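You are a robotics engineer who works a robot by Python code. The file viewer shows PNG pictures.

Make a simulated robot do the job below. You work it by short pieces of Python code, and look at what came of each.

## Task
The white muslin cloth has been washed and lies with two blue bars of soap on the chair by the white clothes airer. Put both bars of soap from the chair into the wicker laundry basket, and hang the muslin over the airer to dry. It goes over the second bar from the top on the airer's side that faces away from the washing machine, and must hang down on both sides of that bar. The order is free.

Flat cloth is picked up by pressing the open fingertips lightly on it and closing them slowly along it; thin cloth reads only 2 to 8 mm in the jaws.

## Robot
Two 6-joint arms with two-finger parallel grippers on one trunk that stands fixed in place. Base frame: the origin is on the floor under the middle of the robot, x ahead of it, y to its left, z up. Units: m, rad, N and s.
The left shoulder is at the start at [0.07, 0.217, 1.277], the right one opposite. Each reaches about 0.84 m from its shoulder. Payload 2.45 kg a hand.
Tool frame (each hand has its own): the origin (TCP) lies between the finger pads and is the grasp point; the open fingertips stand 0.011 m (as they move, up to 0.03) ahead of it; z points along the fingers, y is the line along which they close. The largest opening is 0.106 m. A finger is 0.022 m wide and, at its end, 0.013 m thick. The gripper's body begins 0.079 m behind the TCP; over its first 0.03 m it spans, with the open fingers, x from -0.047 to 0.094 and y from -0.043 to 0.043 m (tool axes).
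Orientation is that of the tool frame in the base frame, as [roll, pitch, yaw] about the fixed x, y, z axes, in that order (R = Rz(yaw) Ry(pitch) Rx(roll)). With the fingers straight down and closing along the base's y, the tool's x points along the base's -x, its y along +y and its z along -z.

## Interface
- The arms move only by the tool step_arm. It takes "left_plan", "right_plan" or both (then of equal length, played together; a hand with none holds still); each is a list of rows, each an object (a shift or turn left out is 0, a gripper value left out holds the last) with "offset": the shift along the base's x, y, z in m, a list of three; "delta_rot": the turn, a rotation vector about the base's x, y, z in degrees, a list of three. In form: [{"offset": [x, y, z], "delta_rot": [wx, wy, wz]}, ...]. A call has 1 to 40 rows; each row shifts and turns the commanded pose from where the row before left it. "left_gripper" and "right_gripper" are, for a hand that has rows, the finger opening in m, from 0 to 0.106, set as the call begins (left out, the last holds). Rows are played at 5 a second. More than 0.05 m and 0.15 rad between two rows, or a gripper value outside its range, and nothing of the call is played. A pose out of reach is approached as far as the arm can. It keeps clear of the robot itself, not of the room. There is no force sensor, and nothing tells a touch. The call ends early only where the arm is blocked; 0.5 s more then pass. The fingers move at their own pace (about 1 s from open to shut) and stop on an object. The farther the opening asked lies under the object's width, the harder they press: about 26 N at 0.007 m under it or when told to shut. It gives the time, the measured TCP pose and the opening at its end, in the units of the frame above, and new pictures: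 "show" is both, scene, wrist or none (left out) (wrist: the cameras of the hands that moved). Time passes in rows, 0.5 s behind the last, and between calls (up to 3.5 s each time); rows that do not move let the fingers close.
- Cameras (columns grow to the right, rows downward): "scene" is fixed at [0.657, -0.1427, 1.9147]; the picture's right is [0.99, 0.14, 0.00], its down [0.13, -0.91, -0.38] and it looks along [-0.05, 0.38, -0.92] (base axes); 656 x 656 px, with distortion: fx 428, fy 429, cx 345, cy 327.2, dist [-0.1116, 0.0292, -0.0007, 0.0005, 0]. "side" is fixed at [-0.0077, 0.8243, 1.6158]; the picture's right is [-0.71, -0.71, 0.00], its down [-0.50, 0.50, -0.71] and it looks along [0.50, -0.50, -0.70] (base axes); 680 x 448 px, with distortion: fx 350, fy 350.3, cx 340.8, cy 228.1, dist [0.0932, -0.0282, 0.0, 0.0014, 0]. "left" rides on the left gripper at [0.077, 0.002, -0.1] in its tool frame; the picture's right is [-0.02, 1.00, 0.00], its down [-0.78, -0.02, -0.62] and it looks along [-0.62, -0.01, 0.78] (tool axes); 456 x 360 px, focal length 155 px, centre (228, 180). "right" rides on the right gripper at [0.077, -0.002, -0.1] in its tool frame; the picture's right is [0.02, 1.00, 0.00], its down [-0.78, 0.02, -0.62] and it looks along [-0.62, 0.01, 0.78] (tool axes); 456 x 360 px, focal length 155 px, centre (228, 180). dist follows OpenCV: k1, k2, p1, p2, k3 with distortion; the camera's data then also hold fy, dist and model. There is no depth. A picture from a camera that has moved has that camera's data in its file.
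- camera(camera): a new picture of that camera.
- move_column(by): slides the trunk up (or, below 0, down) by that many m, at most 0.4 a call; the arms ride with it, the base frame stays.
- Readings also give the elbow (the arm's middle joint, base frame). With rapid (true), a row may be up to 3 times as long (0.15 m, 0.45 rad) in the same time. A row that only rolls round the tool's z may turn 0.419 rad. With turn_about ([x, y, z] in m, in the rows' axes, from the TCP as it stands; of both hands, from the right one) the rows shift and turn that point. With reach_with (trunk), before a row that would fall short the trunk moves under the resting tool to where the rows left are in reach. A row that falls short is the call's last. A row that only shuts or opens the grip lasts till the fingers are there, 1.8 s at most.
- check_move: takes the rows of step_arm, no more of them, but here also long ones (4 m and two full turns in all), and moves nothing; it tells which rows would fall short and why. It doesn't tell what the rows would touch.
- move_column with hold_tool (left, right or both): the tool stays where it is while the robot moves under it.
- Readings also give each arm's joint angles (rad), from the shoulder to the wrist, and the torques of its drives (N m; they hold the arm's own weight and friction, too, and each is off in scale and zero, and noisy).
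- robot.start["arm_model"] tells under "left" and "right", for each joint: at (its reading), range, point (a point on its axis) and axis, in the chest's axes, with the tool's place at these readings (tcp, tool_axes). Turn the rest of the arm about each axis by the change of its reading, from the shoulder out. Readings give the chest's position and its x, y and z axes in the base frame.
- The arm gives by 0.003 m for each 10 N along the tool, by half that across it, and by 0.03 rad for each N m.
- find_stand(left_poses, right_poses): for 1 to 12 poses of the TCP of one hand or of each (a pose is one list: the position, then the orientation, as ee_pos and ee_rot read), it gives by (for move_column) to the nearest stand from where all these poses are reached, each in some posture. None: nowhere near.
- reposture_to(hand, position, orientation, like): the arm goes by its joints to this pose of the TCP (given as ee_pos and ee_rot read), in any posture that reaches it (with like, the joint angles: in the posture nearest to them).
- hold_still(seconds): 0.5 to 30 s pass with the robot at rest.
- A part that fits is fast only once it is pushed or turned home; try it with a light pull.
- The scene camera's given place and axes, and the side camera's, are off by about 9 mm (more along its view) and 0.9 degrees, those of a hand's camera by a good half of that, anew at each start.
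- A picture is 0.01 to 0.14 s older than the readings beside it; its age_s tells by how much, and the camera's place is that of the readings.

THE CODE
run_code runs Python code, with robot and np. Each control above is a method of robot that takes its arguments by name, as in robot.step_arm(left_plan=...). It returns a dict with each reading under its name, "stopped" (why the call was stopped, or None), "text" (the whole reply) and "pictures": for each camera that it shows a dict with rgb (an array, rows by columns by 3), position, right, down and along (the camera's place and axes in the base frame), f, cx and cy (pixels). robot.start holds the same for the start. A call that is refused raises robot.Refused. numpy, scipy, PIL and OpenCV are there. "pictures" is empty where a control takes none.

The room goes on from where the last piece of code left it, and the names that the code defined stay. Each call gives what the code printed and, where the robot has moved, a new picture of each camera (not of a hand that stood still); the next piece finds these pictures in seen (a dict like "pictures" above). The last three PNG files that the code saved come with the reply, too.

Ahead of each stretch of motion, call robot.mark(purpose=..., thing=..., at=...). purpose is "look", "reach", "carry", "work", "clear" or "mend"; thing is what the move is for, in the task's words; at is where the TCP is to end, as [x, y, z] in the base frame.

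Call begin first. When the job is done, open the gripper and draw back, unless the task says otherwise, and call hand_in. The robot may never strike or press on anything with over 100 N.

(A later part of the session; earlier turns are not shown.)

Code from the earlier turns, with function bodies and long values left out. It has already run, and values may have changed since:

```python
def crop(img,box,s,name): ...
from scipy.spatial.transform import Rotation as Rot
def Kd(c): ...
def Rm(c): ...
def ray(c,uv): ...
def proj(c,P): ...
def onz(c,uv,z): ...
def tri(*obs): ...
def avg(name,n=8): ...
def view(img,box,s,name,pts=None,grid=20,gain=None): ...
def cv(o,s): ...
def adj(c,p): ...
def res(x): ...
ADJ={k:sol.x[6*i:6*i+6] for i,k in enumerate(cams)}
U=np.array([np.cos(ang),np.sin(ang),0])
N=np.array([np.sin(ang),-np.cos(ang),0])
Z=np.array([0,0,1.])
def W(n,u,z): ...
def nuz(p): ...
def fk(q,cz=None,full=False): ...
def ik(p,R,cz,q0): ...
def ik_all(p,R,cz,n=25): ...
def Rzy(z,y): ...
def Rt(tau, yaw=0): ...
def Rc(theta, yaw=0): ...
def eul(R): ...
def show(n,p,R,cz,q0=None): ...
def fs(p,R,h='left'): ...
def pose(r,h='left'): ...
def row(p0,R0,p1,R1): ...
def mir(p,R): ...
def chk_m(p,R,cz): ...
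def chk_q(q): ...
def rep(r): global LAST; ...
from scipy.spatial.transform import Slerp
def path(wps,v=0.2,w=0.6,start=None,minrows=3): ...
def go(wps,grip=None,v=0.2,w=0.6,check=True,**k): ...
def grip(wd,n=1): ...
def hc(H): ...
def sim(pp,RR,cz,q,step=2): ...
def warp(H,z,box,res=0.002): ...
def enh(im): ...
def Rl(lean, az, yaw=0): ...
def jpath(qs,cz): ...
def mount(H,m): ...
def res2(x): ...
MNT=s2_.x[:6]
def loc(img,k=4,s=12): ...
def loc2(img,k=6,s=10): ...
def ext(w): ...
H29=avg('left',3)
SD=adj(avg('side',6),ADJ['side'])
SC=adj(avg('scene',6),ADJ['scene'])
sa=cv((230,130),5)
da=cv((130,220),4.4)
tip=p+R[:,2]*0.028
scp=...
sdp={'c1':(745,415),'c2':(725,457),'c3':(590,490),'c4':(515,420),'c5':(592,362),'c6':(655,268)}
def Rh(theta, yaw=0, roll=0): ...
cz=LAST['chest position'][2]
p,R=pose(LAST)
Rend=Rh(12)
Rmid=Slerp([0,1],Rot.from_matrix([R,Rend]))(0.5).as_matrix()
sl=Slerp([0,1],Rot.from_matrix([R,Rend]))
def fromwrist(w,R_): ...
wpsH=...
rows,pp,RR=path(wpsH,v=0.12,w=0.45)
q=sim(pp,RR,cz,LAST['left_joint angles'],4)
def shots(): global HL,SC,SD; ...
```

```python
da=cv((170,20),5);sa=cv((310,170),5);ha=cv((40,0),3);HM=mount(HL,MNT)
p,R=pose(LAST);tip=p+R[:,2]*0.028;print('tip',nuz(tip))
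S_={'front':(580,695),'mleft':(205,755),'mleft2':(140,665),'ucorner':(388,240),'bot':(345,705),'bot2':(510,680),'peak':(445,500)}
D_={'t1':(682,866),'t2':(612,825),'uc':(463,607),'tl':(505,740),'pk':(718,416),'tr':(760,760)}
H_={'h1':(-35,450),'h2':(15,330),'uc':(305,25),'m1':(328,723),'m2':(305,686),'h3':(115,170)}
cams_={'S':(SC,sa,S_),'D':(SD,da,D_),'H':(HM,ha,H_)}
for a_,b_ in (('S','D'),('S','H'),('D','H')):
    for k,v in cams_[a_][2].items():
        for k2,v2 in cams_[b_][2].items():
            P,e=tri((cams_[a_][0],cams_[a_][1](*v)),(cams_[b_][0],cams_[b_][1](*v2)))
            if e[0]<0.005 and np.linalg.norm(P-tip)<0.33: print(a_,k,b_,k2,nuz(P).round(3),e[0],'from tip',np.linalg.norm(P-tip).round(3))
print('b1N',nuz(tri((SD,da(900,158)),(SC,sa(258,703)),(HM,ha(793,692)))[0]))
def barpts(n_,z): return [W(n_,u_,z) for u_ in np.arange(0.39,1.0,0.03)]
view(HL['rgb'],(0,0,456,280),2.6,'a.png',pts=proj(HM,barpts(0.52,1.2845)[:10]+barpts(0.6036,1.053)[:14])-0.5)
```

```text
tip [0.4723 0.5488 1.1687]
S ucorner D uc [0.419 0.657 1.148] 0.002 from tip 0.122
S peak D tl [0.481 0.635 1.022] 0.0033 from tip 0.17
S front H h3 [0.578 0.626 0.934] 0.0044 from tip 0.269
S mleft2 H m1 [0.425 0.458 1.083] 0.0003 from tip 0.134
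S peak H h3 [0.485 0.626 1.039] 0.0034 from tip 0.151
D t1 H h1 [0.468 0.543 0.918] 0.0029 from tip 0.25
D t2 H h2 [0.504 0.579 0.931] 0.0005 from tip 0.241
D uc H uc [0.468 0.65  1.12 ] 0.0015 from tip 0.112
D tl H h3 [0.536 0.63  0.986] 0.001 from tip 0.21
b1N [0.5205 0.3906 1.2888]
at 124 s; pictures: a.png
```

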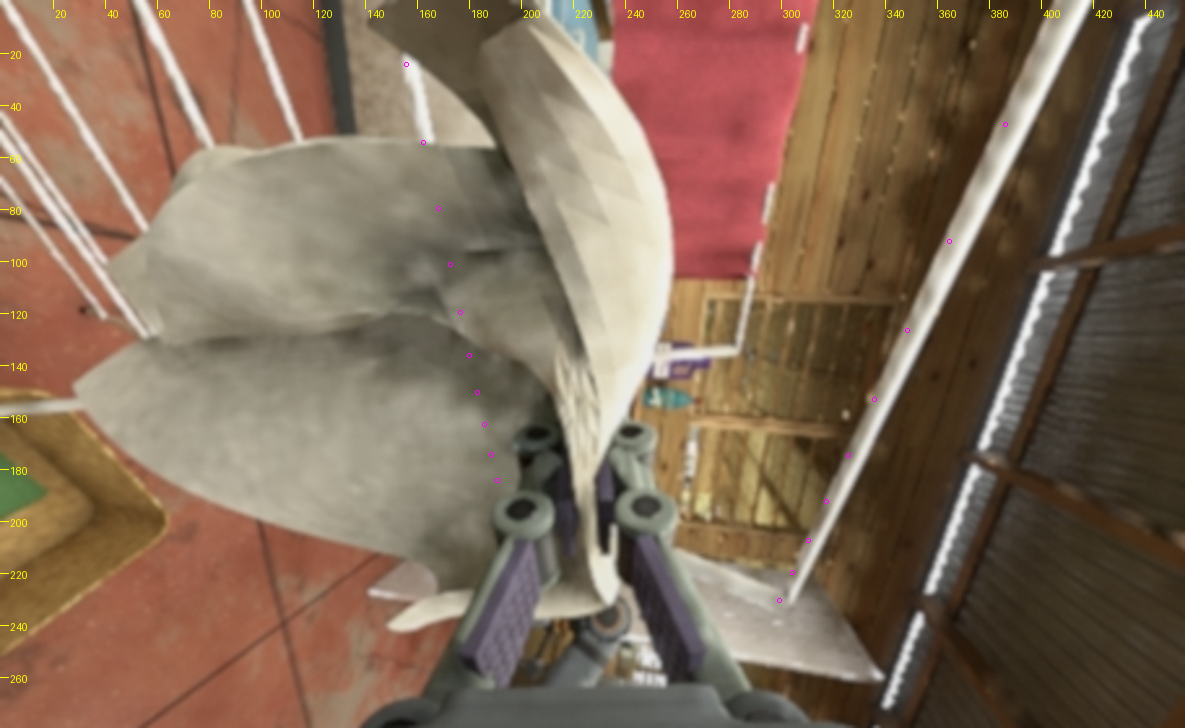

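```python
NB,ZB=0.6036,1.054
def tp(a,h_,th,roll=-15,u_=0.565):
    R_=Rh(th,0,roll); return (W(NB+a,u_,ZB+h_)-R_[:,2]*0.028,R_)
def clr(pp,RR):
    m1=m2=9
    for p_,R_ in zip(pp,RR):
        for zt,hw in [(0.02,0.015),(-0.002,0.024),(-0.032,0.031),(-0.08,0.054),(-0.11,0.054),(-0.14,0.054),(-0.17,0.04),(-0.217,0.052)]:
            c_=nuz(p_+R_[:,2]*zt)
            m1=min(m1,np.hypot(c_[0]-0.5205,c_[2]-1.288)-hw-0.007); m2=min(m2,np.hypot(c_[0]-NB,c_[2]-ZB)-hw-0.005)
    return round(m1,3),round(m2,3)
wps=[tp(-0.03,0.105,10,-12,0.562),tp(0.025,0.095,12),tp(0.06,0.072,18)]
rows,pp,RR=path(wps,v=0.07,w=0.3);print(clr(pp,RR))
r=go(wps,v=0.07,w=0.3)
def shots():
    global HL,SD,SC
    HL=avg('left',3);SD=adj(avg('side',5),ADJ['side']);SC=adj(avg('scene',5),ADJ['scene'])
    view(SD['rgb'],(200,40,370,210),6,'b.png');view(SC['rgb'],(350,200,550,400),5.4,'c.png')
    view(HL['rgb'],(0,0,456,300),2.6,'a.png',pts=proj(mount(HL,MNT),barpts(NB,ZB)[:9])-0.5)
shots()
```

```text
(np.float64(0.05), np.float64(0.055))
17 rows; err [-0.0016 -0.0003 -0.0009]
t 128.4 stopped None p [0.814  0.244  1.1338] nuz [0.6356 0.564  1.1338] w 0.0029 cz 1.1767 q [1.054, 0.243, 0.0, 1.058, 0.794, -1.019, -1.89] tq [16.36, 2.69, -0.05, 9.55, 0.59, 1.16, -0.03]
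at 129 s; pictures: scene, left, side, b.png, c.png, a.png
```

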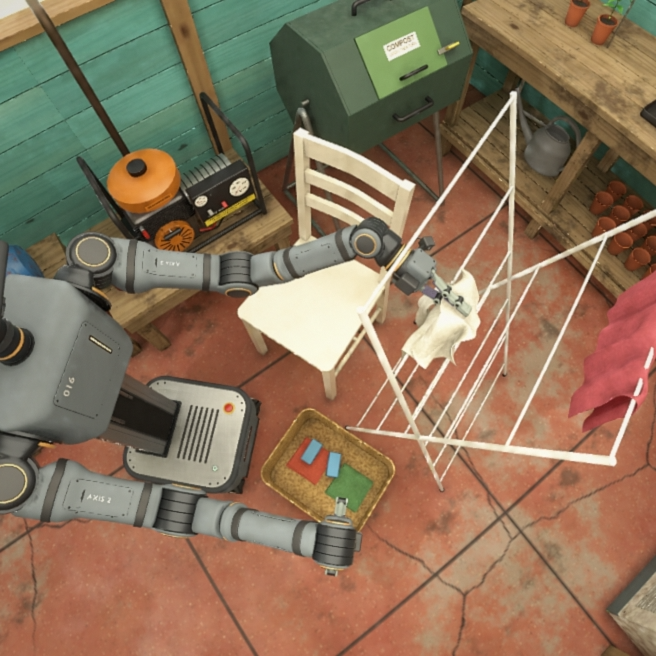

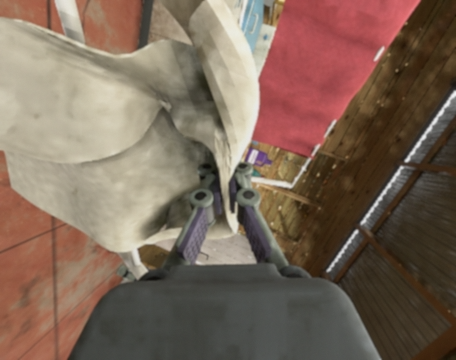

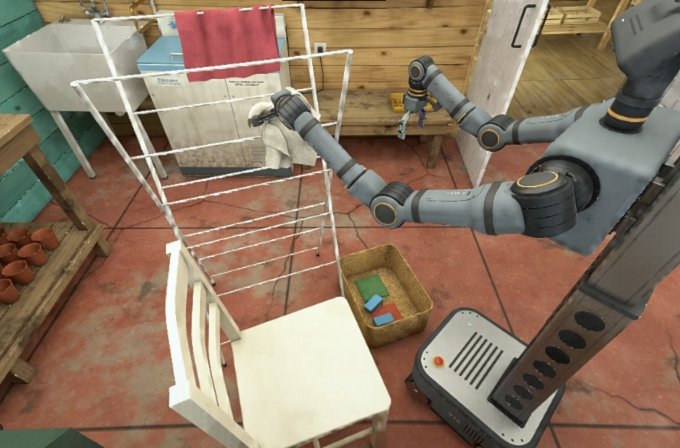

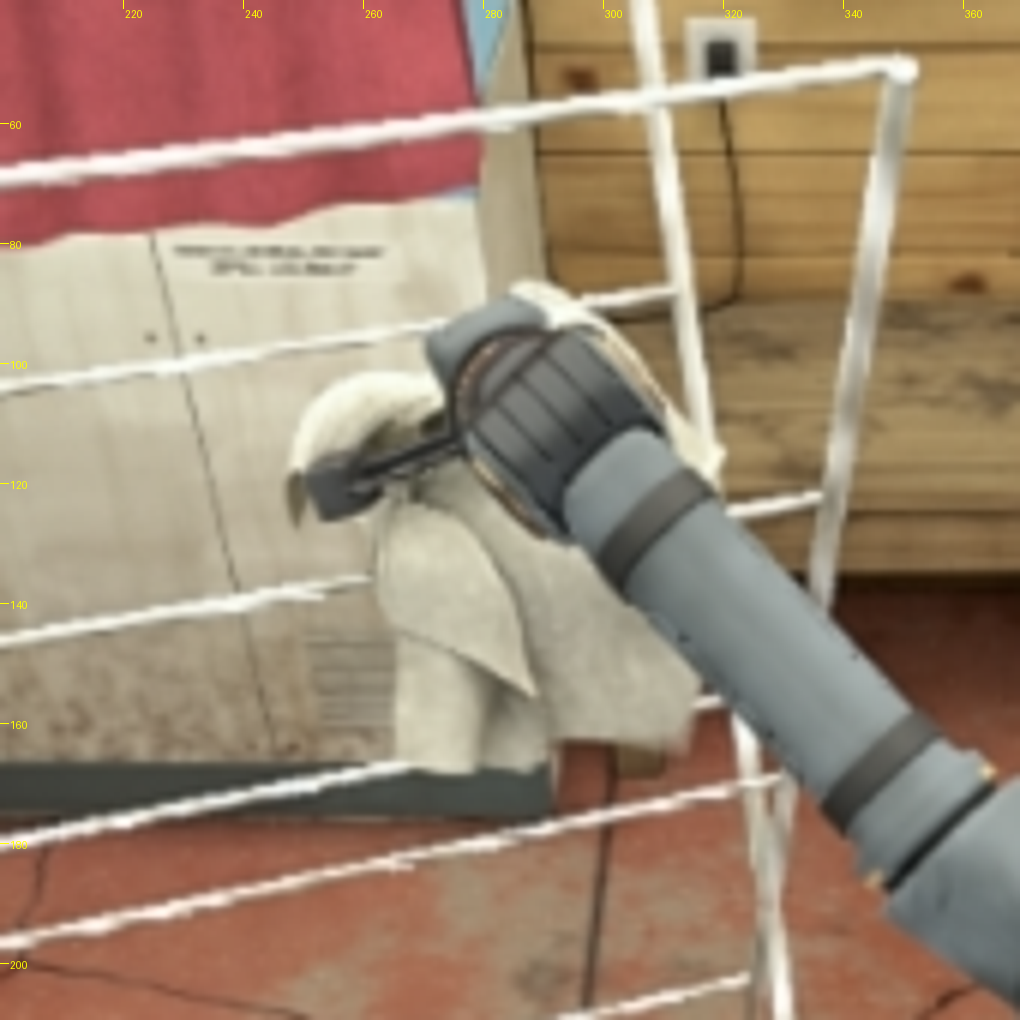

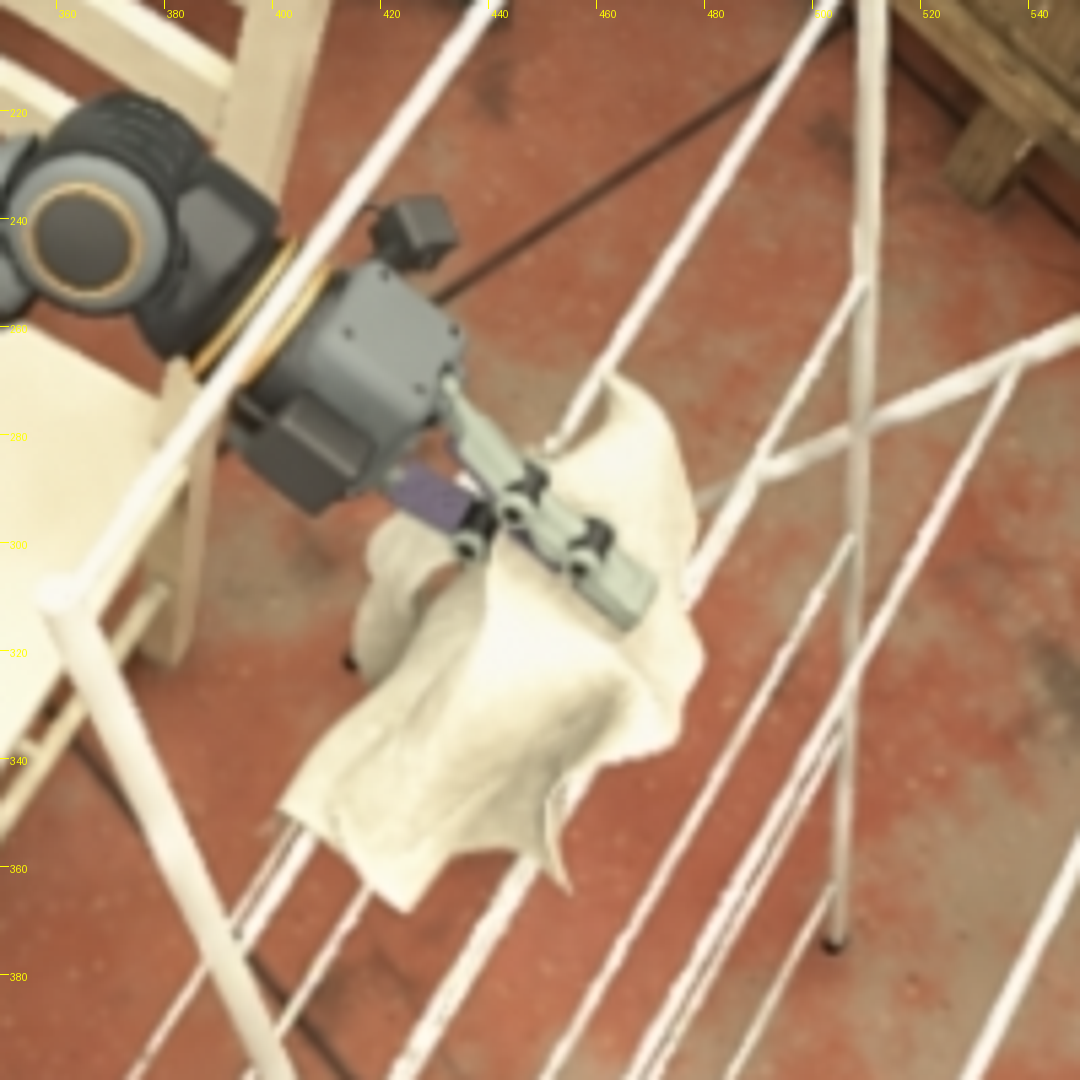

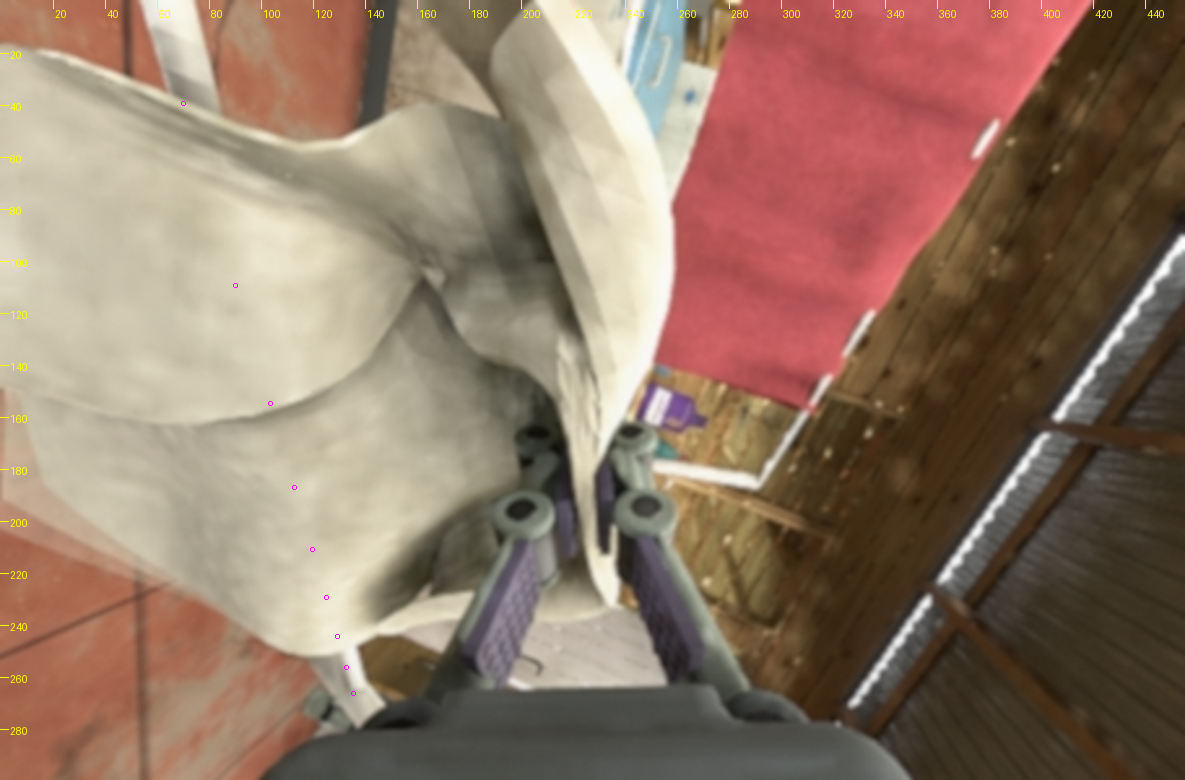

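```python
def onn(c,uv,n_):
    o,v=ray(c,uv); return nuz(o+v*(n_-o@N)/(v@N))
da=cv((200,40),6);sa=cv((350,200),5.4)
for nn in (0.575,0.6):
    print(nn,[onn(SD,da(*p_),nn).round(3).tolist() for p_ in [(400,765),(470,772),(545,765),(685,745),(533,695),(375,575)]])
print('ucorner',nuz(tri((SD,da(297,527)),(SC,sa(608,375)))[0]))
shots()
```

```text
0.575 [[0.575, 0.639, 0.964], [0.575, 0.604, 0.951], [0.575, 0.564, 0.946], [0.575, 0.486, 0.94], [0.575, 0.566, 0.99], [0.575, 0.635, 1.072]]
0.6 [[0.6, 0.637, 0.946], [0.6, 0.601, 0.933], [0.6, 0.559, 0.928], [0.6, 0.479, 0.922], [0.6, 0.561, 0.973], [0.6, 0.632, 1.058]]
ucorner [0.6081 0.6681 1.0887]
at 130 s; pictures: b.png, c.png, a.png
```

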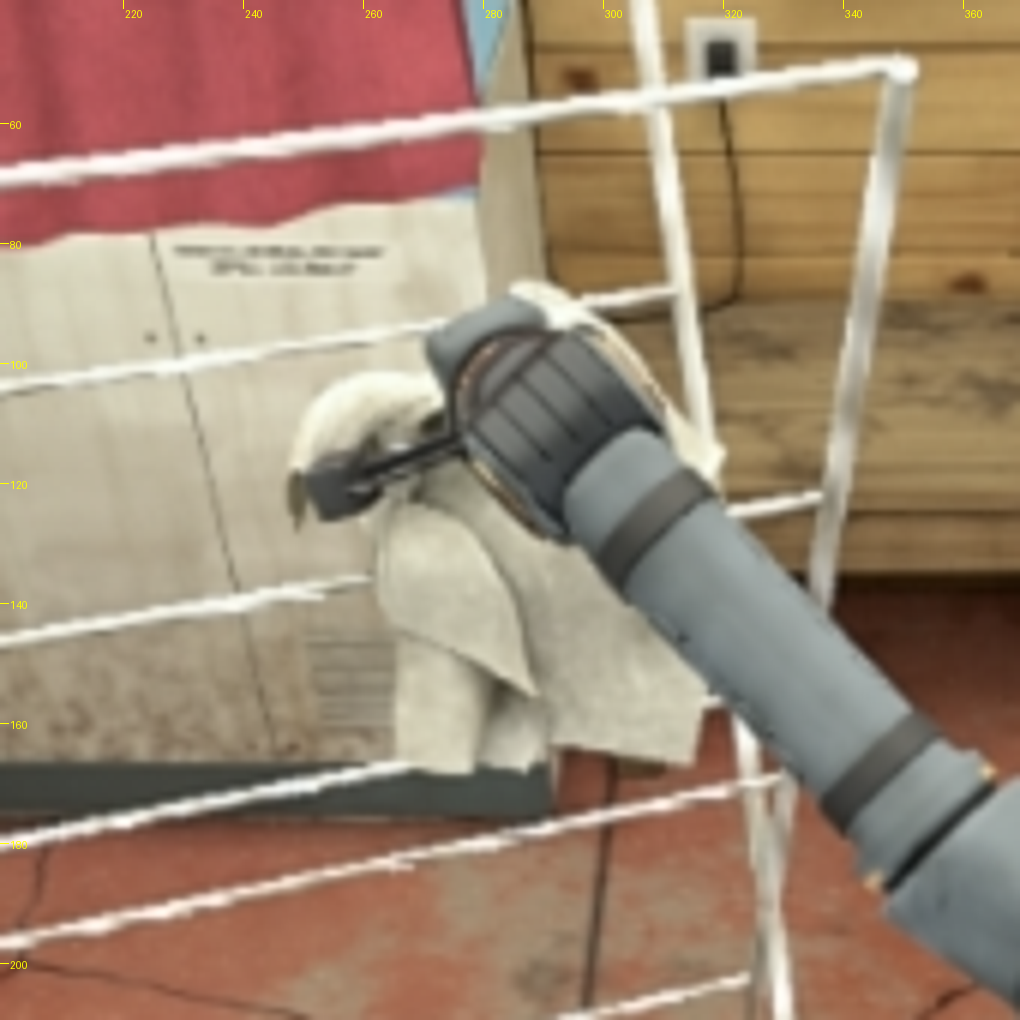

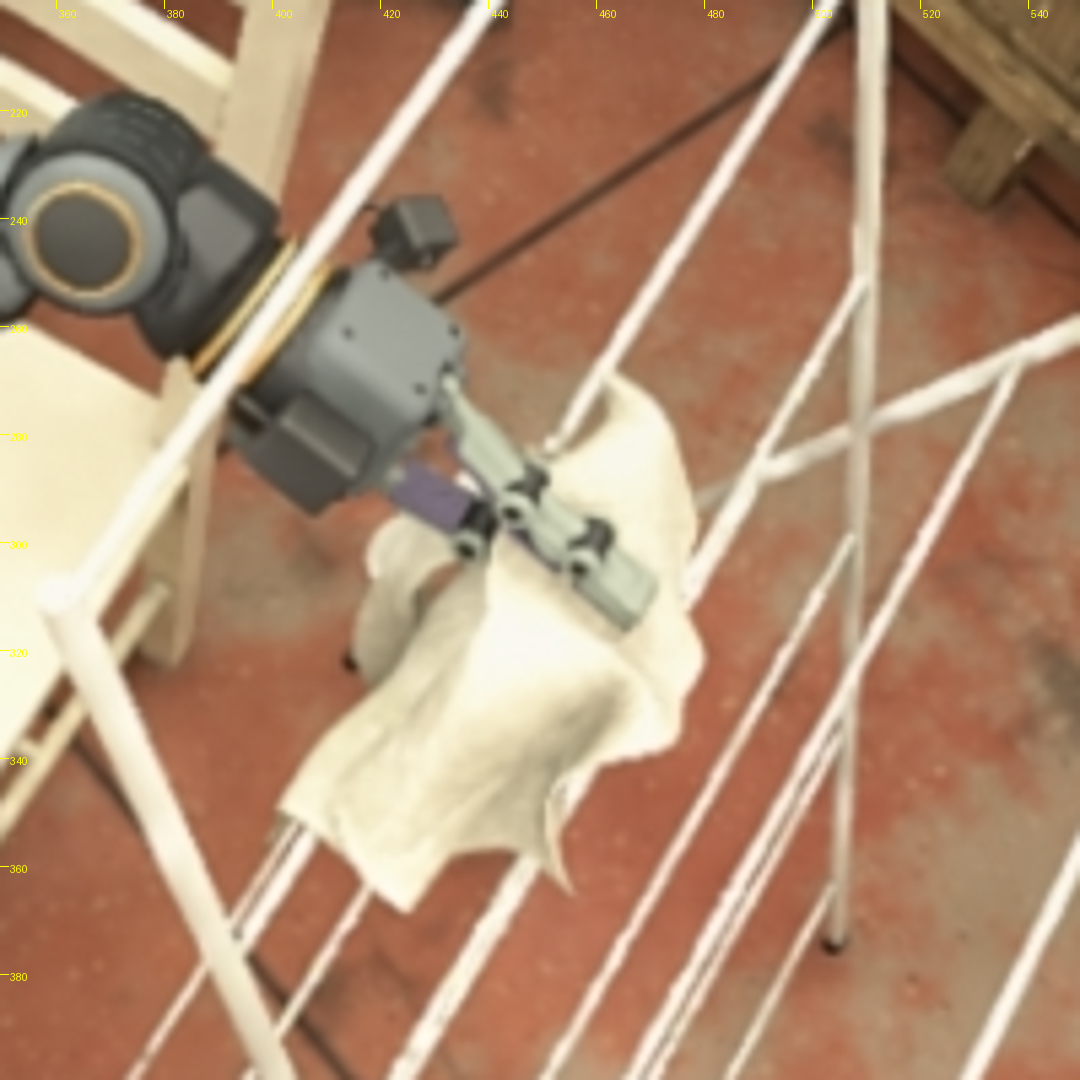

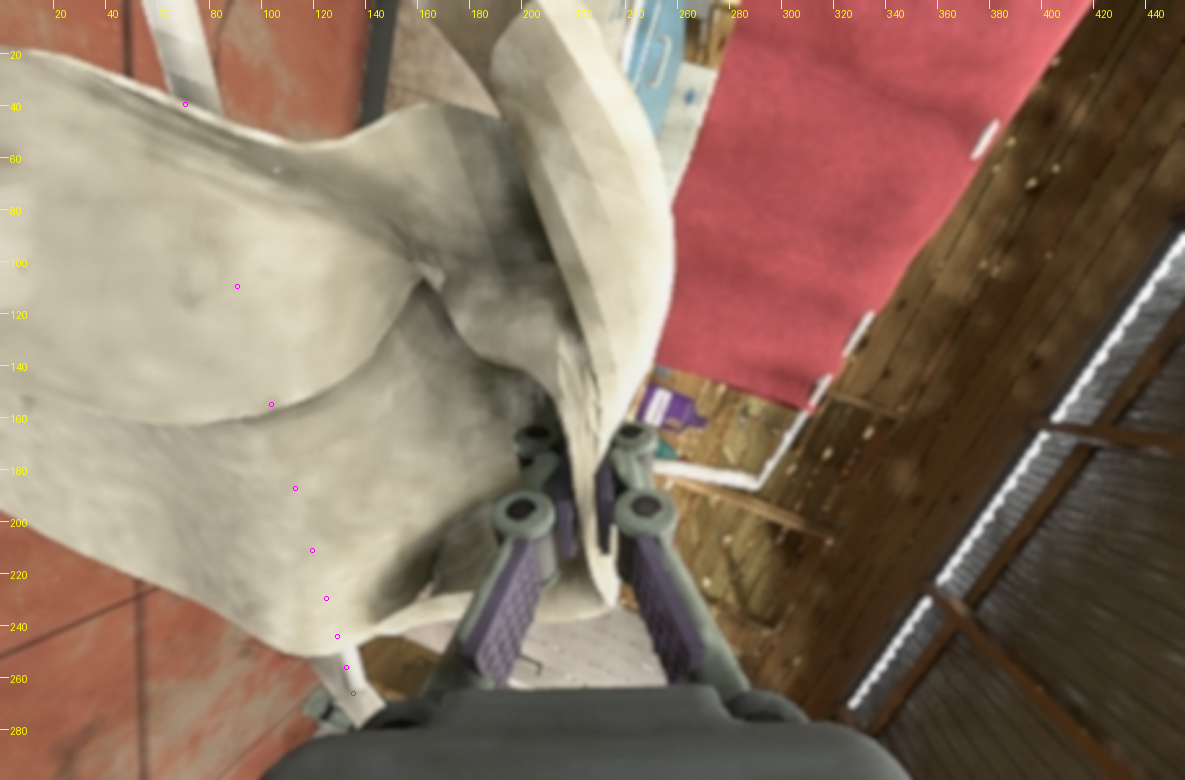

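```python
wps=[tp(0.068,0.05,24,-10),tp(0.079,0.022,33,-5,0.563)]
rows,pp,RR=path(wps,v=0.05,w=0.25);print(clr(pp,RR), ik(pp[-1],RR[-1],cz,LAST['left_joint angles']))
r=go(wps,v=0.05,w=0.25)
shots()
```

```text
(np.float64(0.031), np.float64(0.023)) (array([ 1.2894,  0.1623,  0.    ,  0.6358,  0.5897, -1.0825, -2.0971]), np.float64(8.886112713430744e-12))
9 rows; err [0.0023 0.0025 0.0001]
t 132.8 stopped None p [0.8372 0.2357 1.0913] nuz [0.6601 0.5663 1.0913] w 0.0029 cz 1.1767 q [1.286, 0.164, 0.0, 0.66, 0.578, -1.101, -2.079] tq [17.94, 2.27, -0.13, 10.0, 0.48, 0.85, -0.02]
at 133 s; pictures: scene, left, side, b.png, c.png, a.png
```

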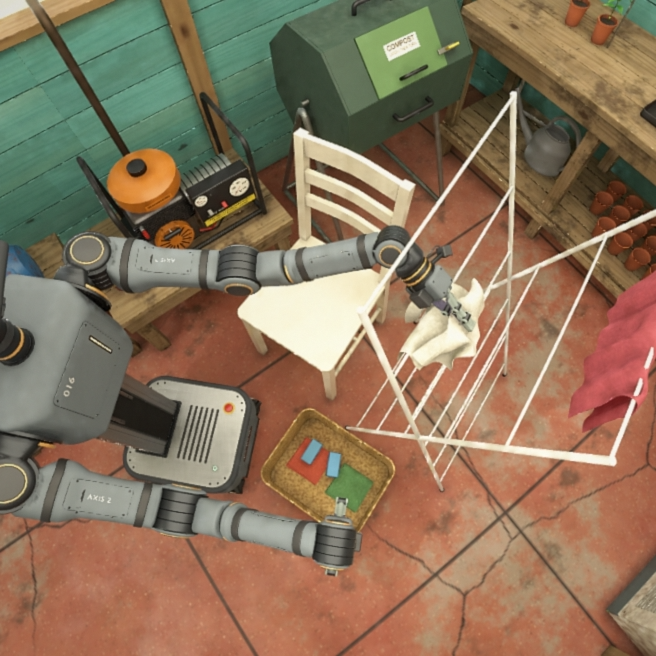

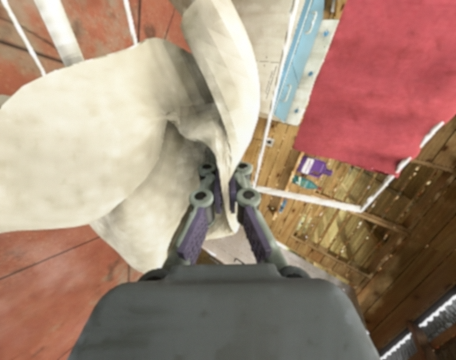

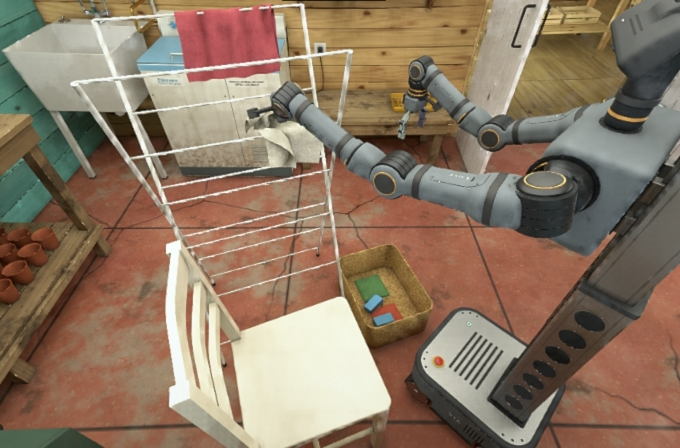

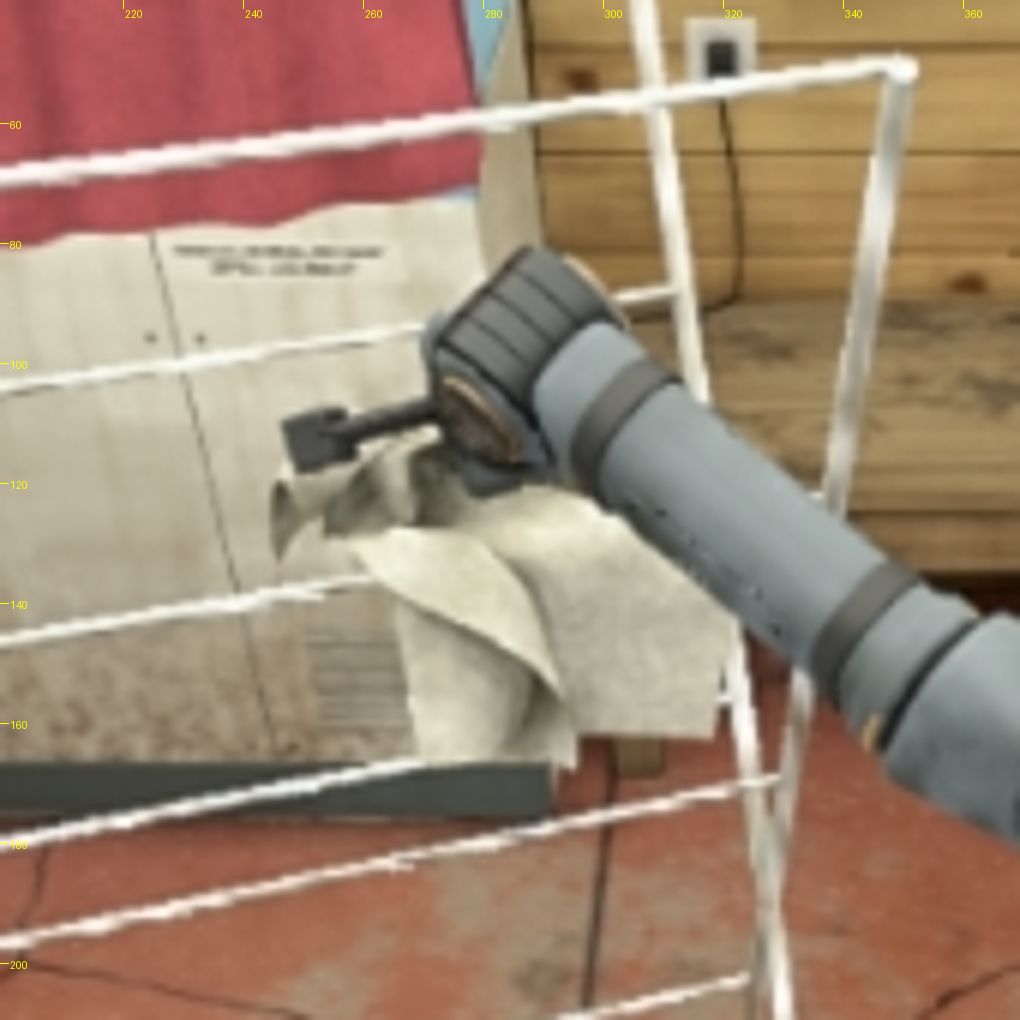

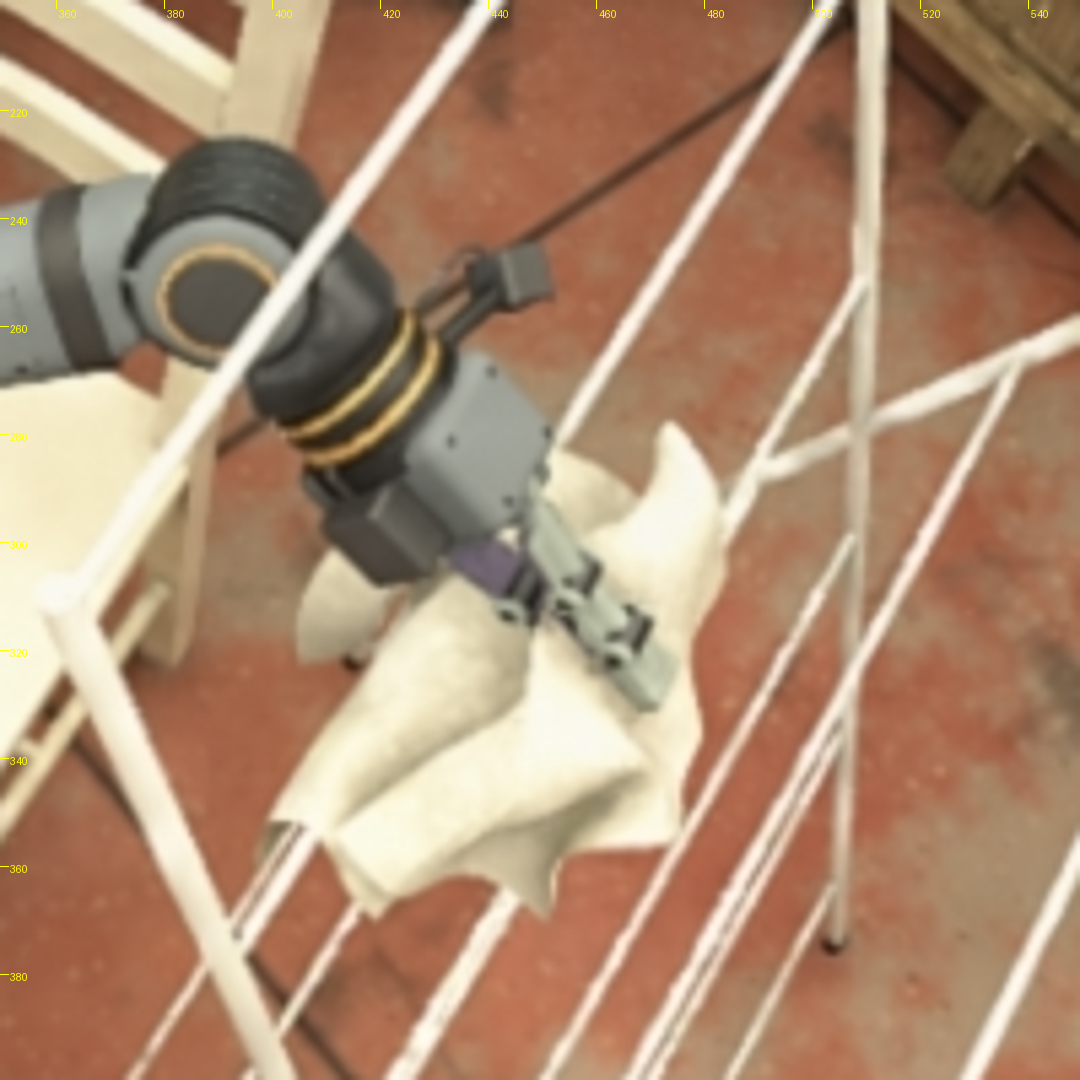

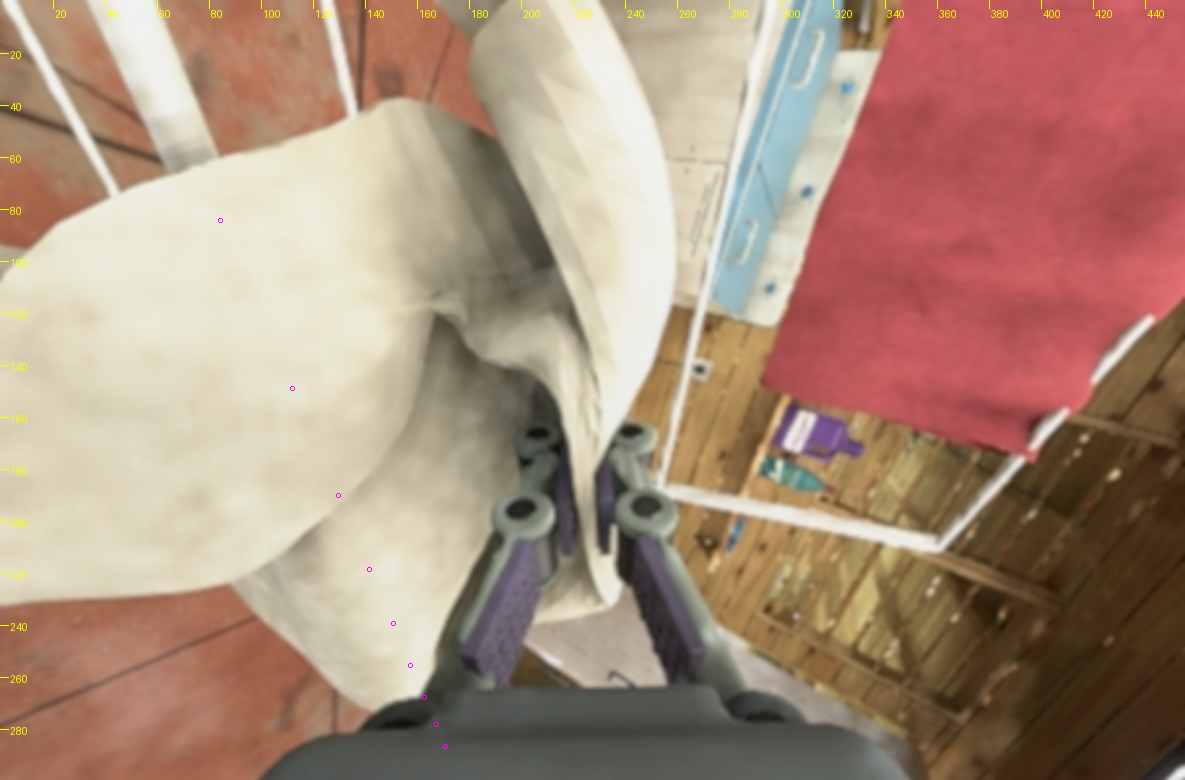

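```python
robot.mark(purpose='carry',thing='white muslin cloth',at=tp(0.048,0.03,36,-5,0.565)[0].tolist())
wps=[tp(0.064,0.034,34,-5,0.565),tp(0.047,0.029,36,-5,0.565)]
rows,pp,RR=path(wps,v=0.035,w=0.25);print(clr(pp,RR))
r=go(wps,v=0.035,w=0.25)
shots()
```

```text
(np.float64(0.024), np.float64(0.023))
8 rows; err [-0.0005 -0.0017  0.0003]
t 134.8 stopped None p [0.807  0.2464 1.0998] nuz [0.6282 0.5633 1.0998] w 0.0029 cz 1.1768 q [1.185, 0.197, 0.0, 0.904, 0.564, -1.262, -2.004] tq [16.84, 2.66, 0.28, 8.88, 0.43, 0.78, -0.05]
at 135 s; pictures: scene, left, side, b.png, c.png, a.png
```

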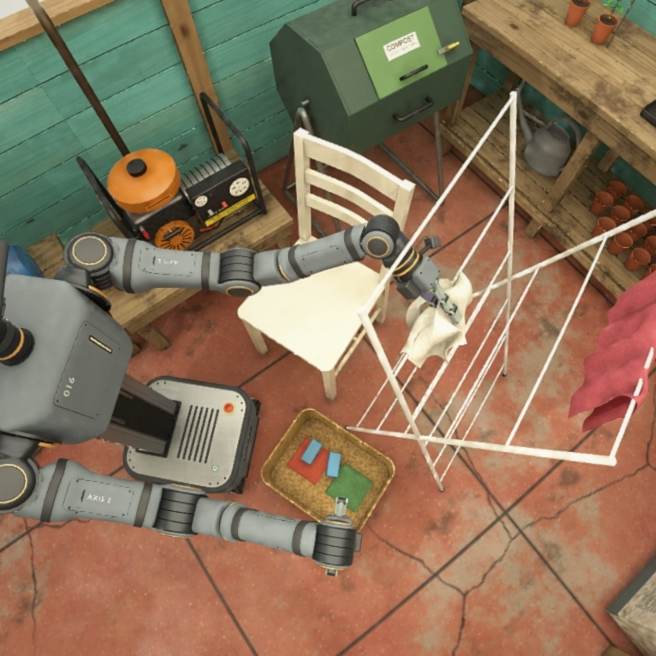

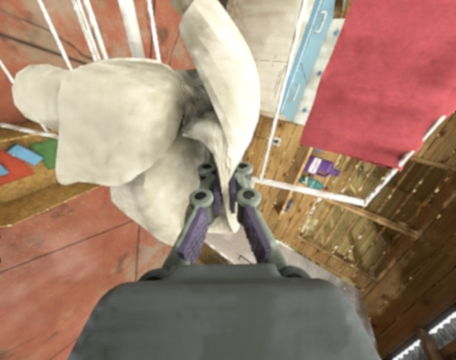

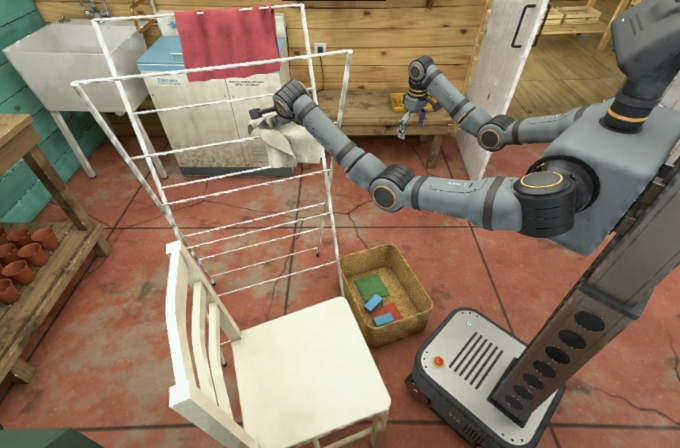

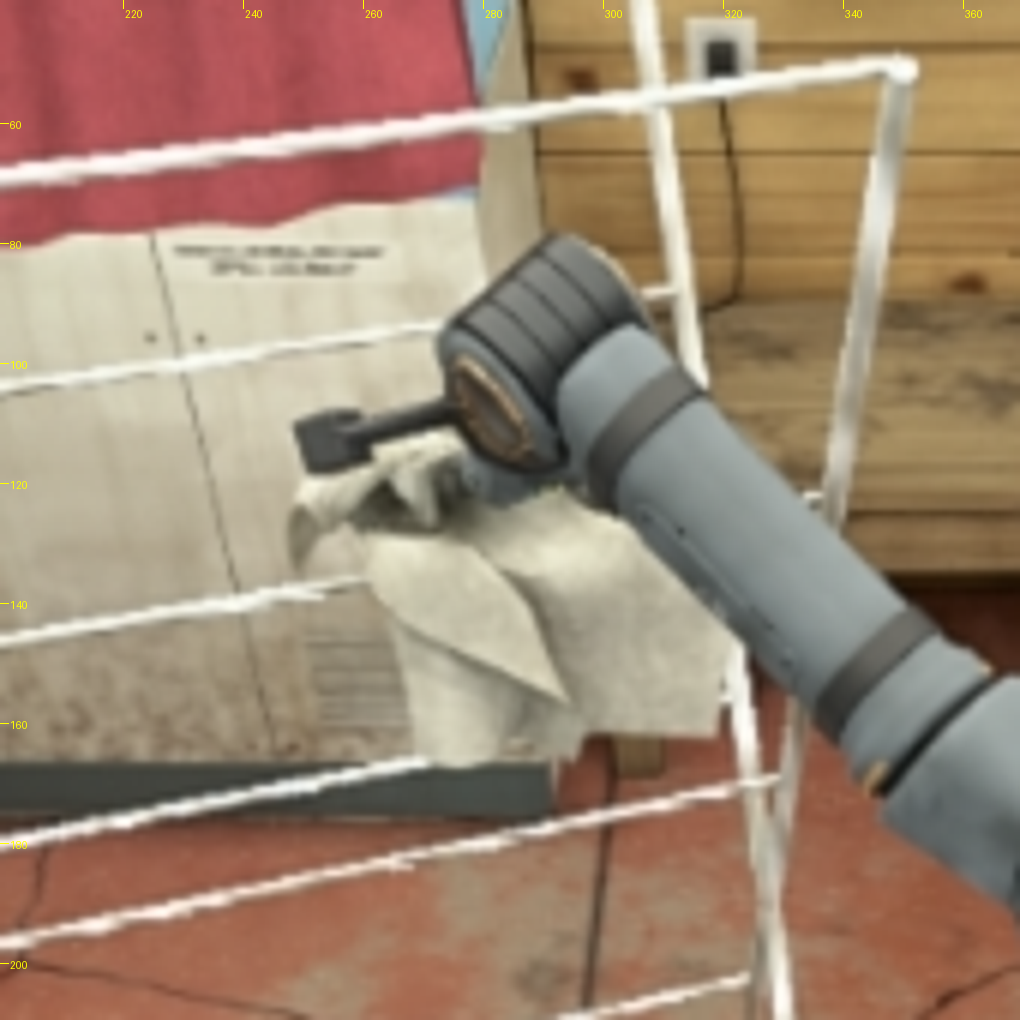

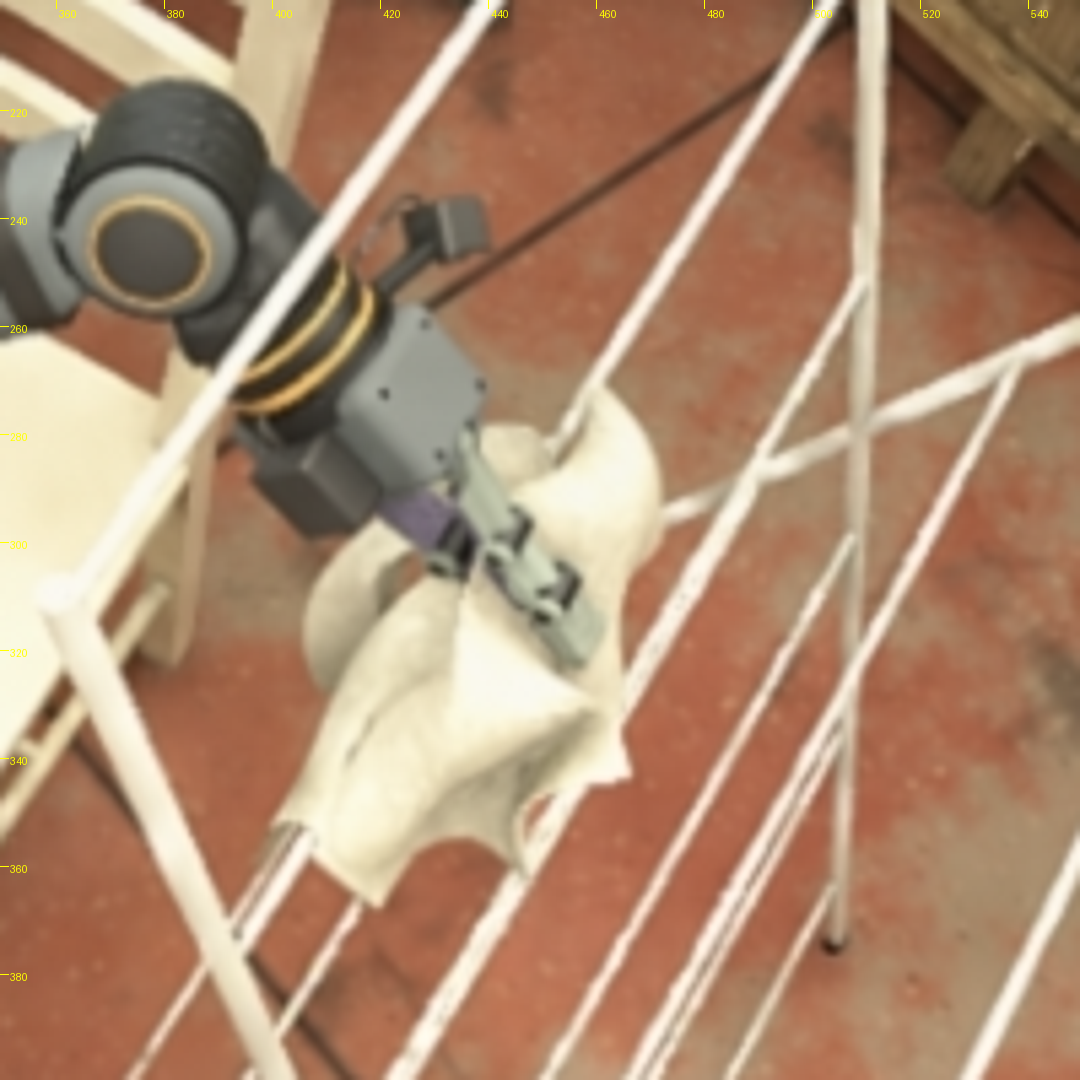

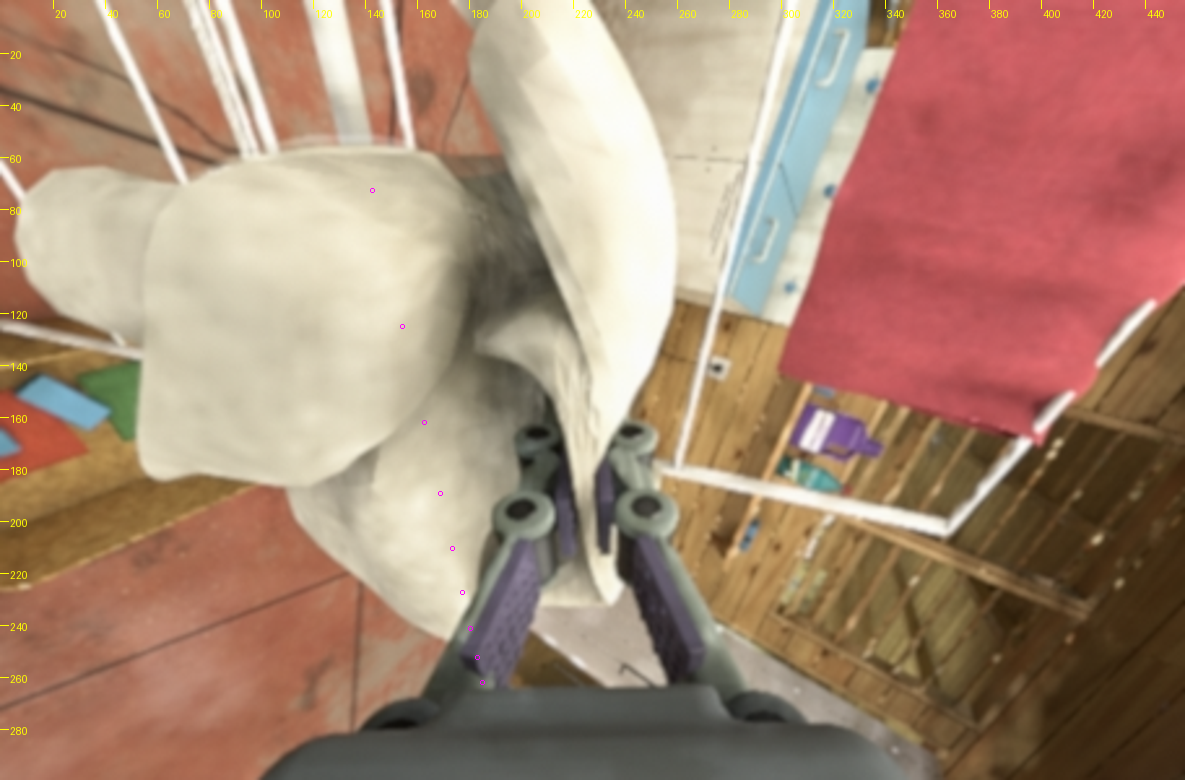

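```python
wps=[tp(0.077,0.021,34,-5,0.564)]
rows,pp,RR=path(wps,v=0.05,w=0.25);print(clr(pp,RR))
r=go(wps,v=0.05,w=0.25)
robot.mark(purpose='clear',thing='white muslin cloth',at=W(0.40,0.56,1.2).tolist())
grip(0.035,3)
shots()
```

```text
(np.float64(0.028), np.float64(0.023))
6 rows; err [0.0001 0.0003 0.0012]
t 137.7 stopped None p [0.8338 0.2351 1.0919] nuz [0.6573 0.5643 1.0919] w 0.0029 cz 1.1767 q [1.281, 0.168, 0.0, 0.675, 0.579, -1.124, -2.079] tq [18.19, 0.74, 0.15, 9.97, 0.61, 1.02, -0.05]
t 138.9 stopped None p [0.8333 0.2351 1.0918] nuz [0.6569 0.5641 1.0918] w 0.0346 cz 1.1767 q [1.278, 0.168, 0.0, 0.682, 0.579, -1.127, -2.077] tq [17.97, 1.78, -0.1, 9.86, 0.58, 0.89, -0.01]
at 139 s; pictures: scene, left, side, b.png, c.png, a.png
```

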